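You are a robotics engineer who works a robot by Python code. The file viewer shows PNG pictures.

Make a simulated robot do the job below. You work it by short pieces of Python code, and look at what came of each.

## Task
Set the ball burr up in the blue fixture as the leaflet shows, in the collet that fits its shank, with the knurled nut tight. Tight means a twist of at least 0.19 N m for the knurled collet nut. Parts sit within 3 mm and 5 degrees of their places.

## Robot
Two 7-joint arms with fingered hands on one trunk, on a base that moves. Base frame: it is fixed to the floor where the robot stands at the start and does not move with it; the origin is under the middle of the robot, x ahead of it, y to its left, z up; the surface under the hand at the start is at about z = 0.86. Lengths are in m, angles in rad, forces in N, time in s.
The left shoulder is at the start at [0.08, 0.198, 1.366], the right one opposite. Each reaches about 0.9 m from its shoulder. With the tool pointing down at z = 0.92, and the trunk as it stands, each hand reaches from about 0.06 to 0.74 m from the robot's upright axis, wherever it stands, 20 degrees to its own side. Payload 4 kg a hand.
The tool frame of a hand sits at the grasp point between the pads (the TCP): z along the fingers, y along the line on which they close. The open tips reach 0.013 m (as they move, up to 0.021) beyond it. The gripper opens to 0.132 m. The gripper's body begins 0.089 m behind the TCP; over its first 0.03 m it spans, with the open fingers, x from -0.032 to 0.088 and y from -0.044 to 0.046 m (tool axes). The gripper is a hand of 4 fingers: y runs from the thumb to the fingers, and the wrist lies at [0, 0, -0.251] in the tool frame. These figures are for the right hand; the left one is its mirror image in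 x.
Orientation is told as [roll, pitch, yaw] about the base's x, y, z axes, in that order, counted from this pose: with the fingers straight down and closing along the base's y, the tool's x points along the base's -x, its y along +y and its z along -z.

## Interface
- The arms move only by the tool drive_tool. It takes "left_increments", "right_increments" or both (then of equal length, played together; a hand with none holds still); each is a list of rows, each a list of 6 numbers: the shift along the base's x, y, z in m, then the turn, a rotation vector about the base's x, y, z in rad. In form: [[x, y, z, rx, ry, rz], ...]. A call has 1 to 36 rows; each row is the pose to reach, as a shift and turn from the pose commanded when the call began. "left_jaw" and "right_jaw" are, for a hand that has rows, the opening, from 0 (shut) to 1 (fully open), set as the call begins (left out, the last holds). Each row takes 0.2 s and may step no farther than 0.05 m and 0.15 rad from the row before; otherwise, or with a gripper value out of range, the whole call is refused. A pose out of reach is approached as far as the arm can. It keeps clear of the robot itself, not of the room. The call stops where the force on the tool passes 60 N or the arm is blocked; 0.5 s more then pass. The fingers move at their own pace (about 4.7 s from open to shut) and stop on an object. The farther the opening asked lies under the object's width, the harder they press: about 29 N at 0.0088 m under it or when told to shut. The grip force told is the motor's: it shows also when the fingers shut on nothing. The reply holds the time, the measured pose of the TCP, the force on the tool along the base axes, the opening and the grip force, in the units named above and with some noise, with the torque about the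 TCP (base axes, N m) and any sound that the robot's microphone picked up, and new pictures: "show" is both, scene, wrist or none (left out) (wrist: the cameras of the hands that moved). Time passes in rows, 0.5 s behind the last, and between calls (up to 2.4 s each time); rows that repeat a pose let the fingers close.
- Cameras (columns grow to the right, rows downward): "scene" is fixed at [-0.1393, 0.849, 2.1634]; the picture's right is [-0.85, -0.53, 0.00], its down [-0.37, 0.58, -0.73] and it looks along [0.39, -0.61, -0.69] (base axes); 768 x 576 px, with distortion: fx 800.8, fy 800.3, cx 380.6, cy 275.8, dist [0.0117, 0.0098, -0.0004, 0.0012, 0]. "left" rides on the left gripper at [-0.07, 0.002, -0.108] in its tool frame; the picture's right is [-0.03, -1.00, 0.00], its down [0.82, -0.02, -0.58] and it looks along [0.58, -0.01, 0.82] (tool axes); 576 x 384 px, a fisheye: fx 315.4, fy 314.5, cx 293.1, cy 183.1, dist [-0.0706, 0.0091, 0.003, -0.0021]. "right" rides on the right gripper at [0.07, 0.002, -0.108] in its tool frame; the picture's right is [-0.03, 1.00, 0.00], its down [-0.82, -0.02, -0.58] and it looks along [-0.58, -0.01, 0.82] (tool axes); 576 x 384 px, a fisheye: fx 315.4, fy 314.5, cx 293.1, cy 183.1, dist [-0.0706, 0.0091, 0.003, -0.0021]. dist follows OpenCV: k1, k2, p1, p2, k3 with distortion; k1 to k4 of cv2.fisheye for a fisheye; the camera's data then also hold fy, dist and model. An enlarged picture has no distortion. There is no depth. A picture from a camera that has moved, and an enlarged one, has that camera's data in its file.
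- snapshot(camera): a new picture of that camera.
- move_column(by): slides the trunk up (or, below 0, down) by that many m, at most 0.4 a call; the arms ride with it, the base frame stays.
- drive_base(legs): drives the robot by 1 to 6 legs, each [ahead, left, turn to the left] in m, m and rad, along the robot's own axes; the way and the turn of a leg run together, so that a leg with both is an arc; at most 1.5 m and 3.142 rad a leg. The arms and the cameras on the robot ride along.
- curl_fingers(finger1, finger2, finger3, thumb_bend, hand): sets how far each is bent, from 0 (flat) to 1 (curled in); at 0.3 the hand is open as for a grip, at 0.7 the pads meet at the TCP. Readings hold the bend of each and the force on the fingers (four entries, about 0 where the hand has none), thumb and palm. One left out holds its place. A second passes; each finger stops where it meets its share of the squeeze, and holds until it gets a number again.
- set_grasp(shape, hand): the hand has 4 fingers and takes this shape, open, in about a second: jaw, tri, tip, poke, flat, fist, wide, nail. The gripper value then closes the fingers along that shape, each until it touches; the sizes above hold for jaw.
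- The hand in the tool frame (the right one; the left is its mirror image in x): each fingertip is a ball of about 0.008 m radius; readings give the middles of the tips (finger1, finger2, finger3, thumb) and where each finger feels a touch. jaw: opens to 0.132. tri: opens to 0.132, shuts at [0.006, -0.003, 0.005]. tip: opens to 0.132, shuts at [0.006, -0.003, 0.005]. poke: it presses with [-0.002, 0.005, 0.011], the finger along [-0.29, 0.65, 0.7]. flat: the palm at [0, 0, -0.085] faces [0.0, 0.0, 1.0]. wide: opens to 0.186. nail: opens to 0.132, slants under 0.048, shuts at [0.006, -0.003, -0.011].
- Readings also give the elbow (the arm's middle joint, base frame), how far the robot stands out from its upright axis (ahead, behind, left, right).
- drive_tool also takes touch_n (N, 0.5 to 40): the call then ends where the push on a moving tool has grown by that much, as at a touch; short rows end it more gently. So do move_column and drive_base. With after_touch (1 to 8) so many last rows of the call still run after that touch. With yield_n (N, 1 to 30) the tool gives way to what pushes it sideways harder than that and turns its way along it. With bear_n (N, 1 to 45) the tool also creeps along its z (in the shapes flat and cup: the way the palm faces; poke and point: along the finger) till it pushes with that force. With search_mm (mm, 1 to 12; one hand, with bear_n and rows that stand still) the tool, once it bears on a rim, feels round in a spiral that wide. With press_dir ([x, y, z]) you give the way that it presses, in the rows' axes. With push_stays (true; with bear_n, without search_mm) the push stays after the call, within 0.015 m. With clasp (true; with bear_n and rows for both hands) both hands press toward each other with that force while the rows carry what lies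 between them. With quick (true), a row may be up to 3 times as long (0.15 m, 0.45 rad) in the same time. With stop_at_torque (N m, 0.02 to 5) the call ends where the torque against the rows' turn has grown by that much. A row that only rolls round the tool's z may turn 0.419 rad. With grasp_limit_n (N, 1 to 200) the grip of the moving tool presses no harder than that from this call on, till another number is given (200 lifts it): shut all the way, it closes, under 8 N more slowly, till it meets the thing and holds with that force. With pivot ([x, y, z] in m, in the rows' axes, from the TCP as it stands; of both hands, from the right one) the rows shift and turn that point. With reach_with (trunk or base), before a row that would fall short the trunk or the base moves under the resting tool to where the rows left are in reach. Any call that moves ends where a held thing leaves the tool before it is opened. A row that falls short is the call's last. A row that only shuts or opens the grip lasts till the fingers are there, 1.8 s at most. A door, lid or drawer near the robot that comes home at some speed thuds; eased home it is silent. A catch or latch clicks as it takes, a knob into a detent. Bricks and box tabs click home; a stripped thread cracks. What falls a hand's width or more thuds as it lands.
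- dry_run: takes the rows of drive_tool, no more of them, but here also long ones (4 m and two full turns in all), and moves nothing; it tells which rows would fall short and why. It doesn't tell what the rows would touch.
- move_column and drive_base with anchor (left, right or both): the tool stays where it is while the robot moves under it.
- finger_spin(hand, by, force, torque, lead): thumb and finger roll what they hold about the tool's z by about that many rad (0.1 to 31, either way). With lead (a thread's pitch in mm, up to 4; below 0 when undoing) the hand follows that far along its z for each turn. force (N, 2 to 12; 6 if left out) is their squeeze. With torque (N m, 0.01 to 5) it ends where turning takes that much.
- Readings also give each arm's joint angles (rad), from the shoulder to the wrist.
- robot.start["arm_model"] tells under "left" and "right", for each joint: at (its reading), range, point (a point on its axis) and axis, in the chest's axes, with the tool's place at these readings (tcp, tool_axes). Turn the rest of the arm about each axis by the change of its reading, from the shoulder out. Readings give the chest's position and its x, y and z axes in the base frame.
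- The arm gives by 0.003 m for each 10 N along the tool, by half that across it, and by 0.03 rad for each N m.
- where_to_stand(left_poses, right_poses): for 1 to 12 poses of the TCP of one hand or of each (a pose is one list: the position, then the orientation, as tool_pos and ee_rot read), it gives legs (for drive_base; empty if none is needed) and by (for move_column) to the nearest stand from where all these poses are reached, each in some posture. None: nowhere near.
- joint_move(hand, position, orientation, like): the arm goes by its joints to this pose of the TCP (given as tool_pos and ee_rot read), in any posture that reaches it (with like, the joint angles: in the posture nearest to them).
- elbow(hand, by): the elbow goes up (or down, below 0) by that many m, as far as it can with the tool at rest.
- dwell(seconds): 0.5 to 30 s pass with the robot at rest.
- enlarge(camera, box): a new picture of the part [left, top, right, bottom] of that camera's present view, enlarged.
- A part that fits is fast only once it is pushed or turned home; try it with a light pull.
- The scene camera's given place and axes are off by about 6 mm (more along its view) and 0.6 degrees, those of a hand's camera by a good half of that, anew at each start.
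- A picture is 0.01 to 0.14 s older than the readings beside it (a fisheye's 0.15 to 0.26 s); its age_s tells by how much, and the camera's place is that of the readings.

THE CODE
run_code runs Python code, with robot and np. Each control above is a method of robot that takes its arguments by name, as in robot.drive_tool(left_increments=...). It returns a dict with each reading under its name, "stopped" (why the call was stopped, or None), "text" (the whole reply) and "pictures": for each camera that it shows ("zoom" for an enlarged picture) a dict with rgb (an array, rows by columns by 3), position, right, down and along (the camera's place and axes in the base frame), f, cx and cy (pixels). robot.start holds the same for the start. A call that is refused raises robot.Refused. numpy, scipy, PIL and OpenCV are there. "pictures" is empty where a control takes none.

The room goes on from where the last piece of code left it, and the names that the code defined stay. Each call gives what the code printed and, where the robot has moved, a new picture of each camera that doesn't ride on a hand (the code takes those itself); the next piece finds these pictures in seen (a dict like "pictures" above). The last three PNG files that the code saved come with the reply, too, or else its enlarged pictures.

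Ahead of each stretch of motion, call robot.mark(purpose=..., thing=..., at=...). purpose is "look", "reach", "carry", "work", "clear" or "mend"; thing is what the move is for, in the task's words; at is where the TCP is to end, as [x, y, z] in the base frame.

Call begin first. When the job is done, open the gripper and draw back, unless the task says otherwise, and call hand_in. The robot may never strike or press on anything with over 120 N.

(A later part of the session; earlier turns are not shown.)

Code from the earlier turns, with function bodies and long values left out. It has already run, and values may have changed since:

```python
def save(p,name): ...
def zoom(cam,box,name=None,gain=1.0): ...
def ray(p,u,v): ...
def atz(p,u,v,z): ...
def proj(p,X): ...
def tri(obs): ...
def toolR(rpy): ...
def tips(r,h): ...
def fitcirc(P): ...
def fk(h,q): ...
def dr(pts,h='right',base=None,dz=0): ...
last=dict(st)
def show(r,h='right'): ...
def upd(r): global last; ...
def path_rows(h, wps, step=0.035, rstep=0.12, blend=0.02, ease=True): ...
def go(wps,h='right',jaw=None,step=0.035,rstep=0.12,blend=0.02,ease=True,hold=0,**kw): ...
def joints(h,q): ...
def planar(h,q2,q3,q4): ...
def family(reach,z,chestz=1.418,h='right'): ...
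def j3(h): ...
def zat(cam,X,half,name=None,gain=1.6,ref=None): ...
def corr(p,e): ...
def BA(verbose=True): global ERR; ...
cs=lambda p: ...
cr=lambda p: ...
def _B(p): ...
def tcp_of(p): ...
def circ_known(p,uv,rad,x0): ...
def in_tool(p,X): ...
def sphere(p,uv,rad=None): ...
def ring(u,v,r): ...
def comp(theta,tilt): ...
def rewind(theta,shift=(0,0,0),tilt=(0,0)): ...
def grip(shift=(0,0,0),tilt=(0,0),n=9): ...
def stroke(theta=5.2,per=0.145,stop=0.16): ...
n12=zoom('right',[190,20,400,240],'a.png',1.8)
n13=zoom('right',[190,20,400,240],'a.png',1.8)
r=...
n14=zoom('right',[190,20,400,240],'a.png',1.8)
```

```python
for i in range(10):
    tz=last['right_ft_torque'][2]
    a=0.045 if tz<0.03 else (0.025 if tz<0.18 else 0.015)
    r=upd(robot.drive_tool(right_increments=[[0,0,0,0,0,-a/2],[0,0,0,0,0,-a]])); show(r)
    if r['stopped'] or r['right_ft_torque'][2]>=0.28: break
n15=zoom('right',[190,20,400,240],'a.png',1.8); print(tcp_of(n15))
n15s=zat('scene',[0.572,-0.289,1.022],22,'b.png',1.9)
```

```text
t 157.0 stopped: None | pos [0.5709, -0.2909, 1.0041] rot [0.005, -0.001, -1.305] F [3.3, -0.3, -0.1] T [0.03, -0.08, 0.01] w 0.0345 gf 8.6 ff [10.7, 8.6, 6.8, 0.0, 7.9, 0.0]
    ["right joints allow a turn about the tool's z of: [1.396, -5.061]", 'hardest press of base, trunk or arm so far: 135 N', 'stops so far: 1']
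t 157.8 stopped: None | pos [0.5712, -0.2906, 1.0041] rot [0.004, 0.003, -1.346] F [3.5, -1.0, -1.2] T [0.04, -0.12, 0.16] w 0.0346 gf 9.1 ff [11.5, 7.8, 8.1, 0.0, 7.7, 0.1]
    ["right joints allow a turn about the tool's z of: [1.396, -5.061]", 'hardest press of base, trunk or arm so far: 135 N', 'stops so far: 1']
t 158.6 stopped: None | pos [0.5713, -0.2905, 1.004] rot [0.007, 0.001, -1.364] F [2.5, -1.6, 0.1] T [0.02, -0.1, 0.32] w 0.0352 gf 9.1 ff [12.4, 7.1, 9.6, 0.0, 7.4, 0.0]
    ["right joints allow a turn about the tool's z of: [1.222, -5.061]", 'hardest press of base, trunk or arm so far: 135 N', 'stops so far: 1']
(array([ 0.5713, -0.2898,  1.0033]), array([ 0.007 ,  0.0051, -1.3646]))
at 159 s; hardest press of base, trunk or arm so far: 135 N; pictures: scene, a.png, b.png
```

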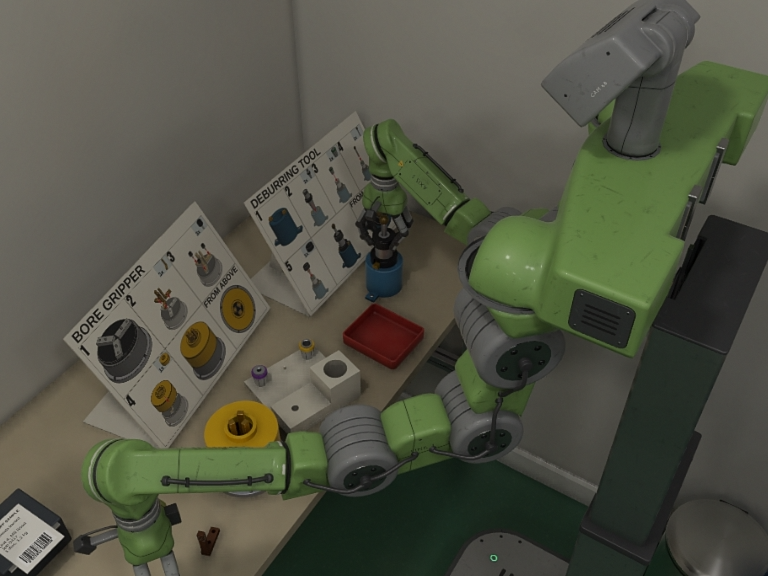

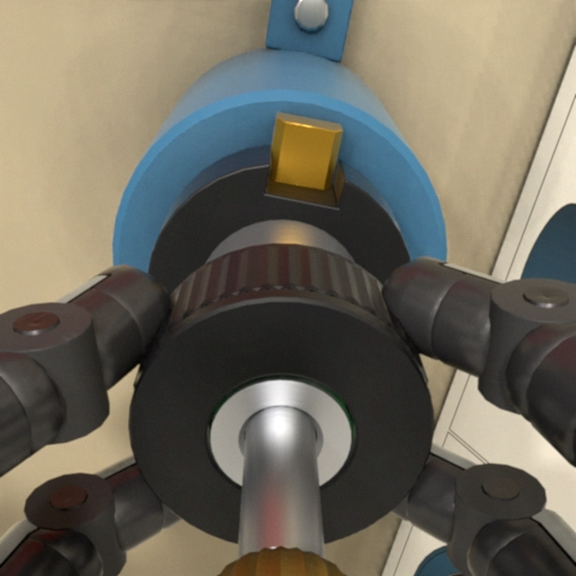

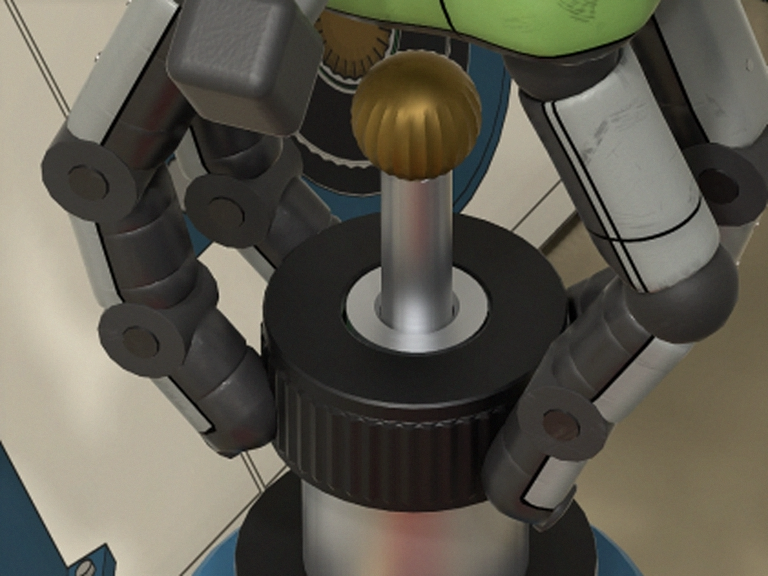

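```python
robot.mark(purpose='clear',thing='knurled collet nut',at=[0.515,-0.15,1.10])
P=last['right_tool_pos']; y=last['right_ee_rot'][2]
rows=[[0,0,0,0,0,0]]*4+path_rows('right',[[P[0],P[1],1.11,y],[0.515,-0.15,1.105,y+0.45]],step=0.028,blend=0.025)
t=robot.dry_run(right_increments=rows)['text'].split('\n')[0]; print(t)
if t.startswith('every'):
    r=upd(robot.drive_tool(right_increments=rows,right_jaw=0.85)); show(r); print(j3('right'))
f1=zat('scene',[0.572,-0.289,0.985],36,'a.png',2.0)
f2=zoom('scene',[195,300,435,480],'b.png',1.6)
f3=zat('right',[0.572,-0.289,0.99],75,'c.png',1.7)
```

```text
every row is in reach
t 164.3 stopped: None | pos [0.5148, -0.148, 1.1052] rot [0.008, 0.0, -0.926] F [-1.0, 0.4, -0.4] T [-0.02, -0.04, -0.02] w 0.1121 gf 0.0 ff [0.0, 0.0, 0.0, 0.0, 0.1, 0.0]
    ["right joints allow a turn about the tool's z of: [1.571, -4.538]", 'hardest press of base, trunk or arm so far: 135 N', 'stops so far: 1']
[ 0.048  -0.2005 -0.1648]
at 164 s; hardest press of base, trunk or arm so far: 135 N; pictures: scene, a.png, b.png, c.png
```

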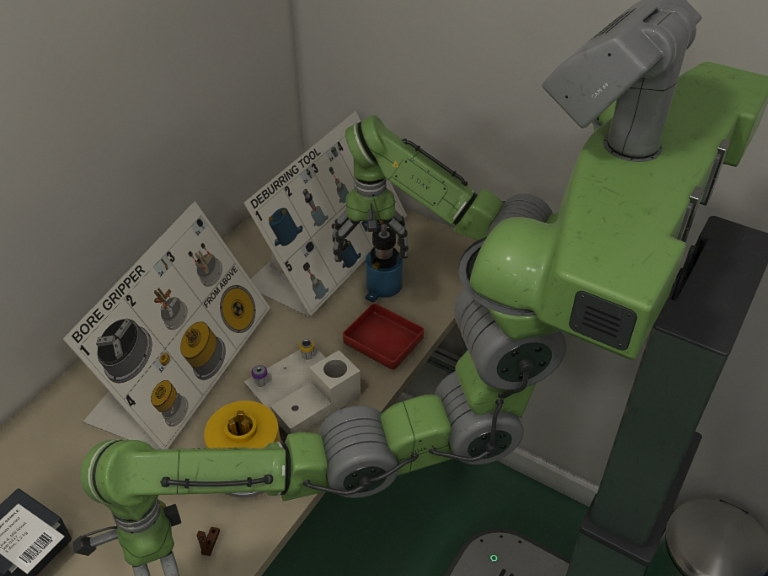

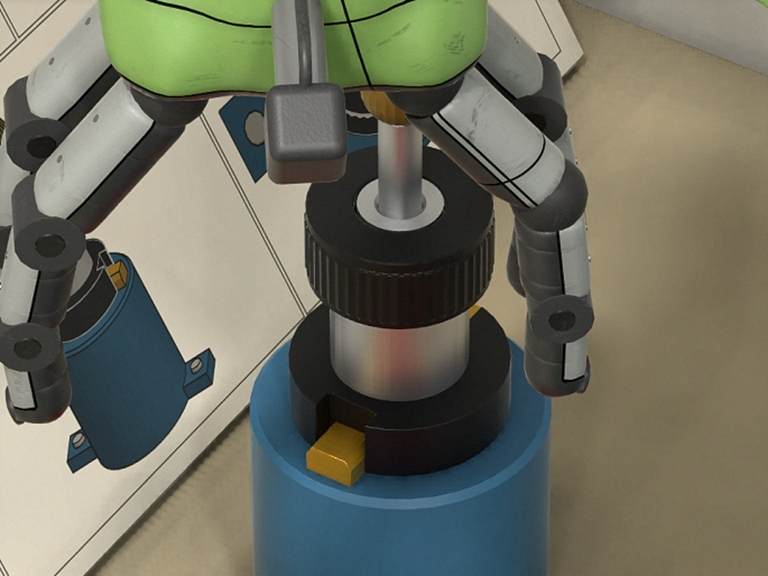

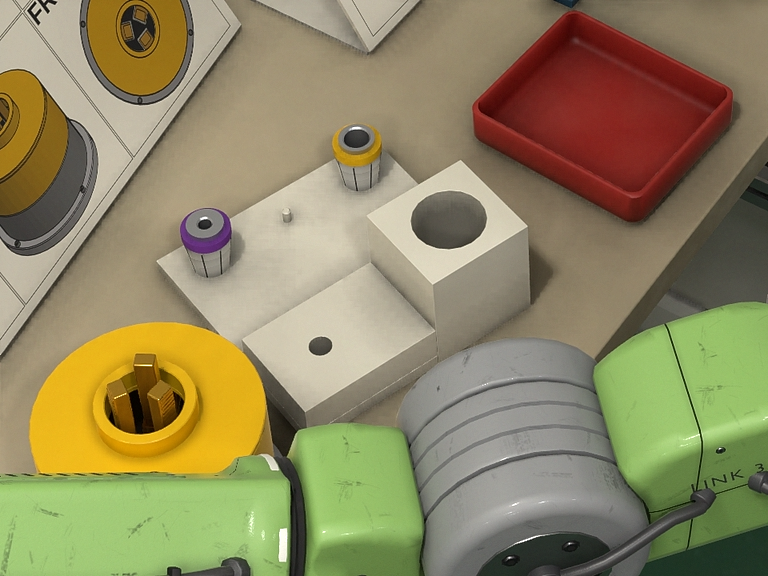

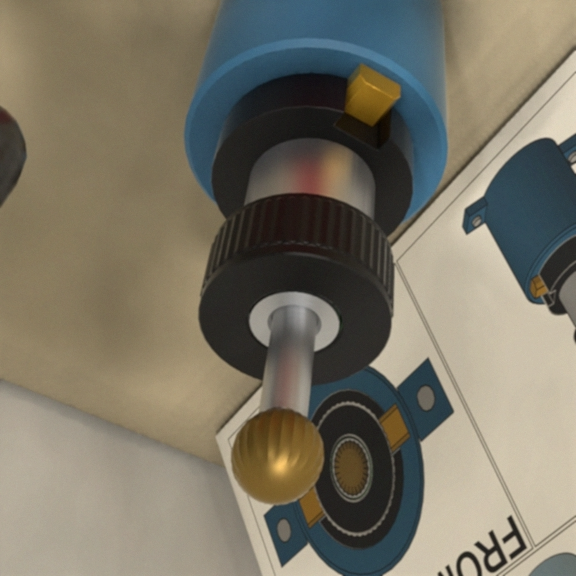

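Request:
hand_in()

```text
Handed in.
```

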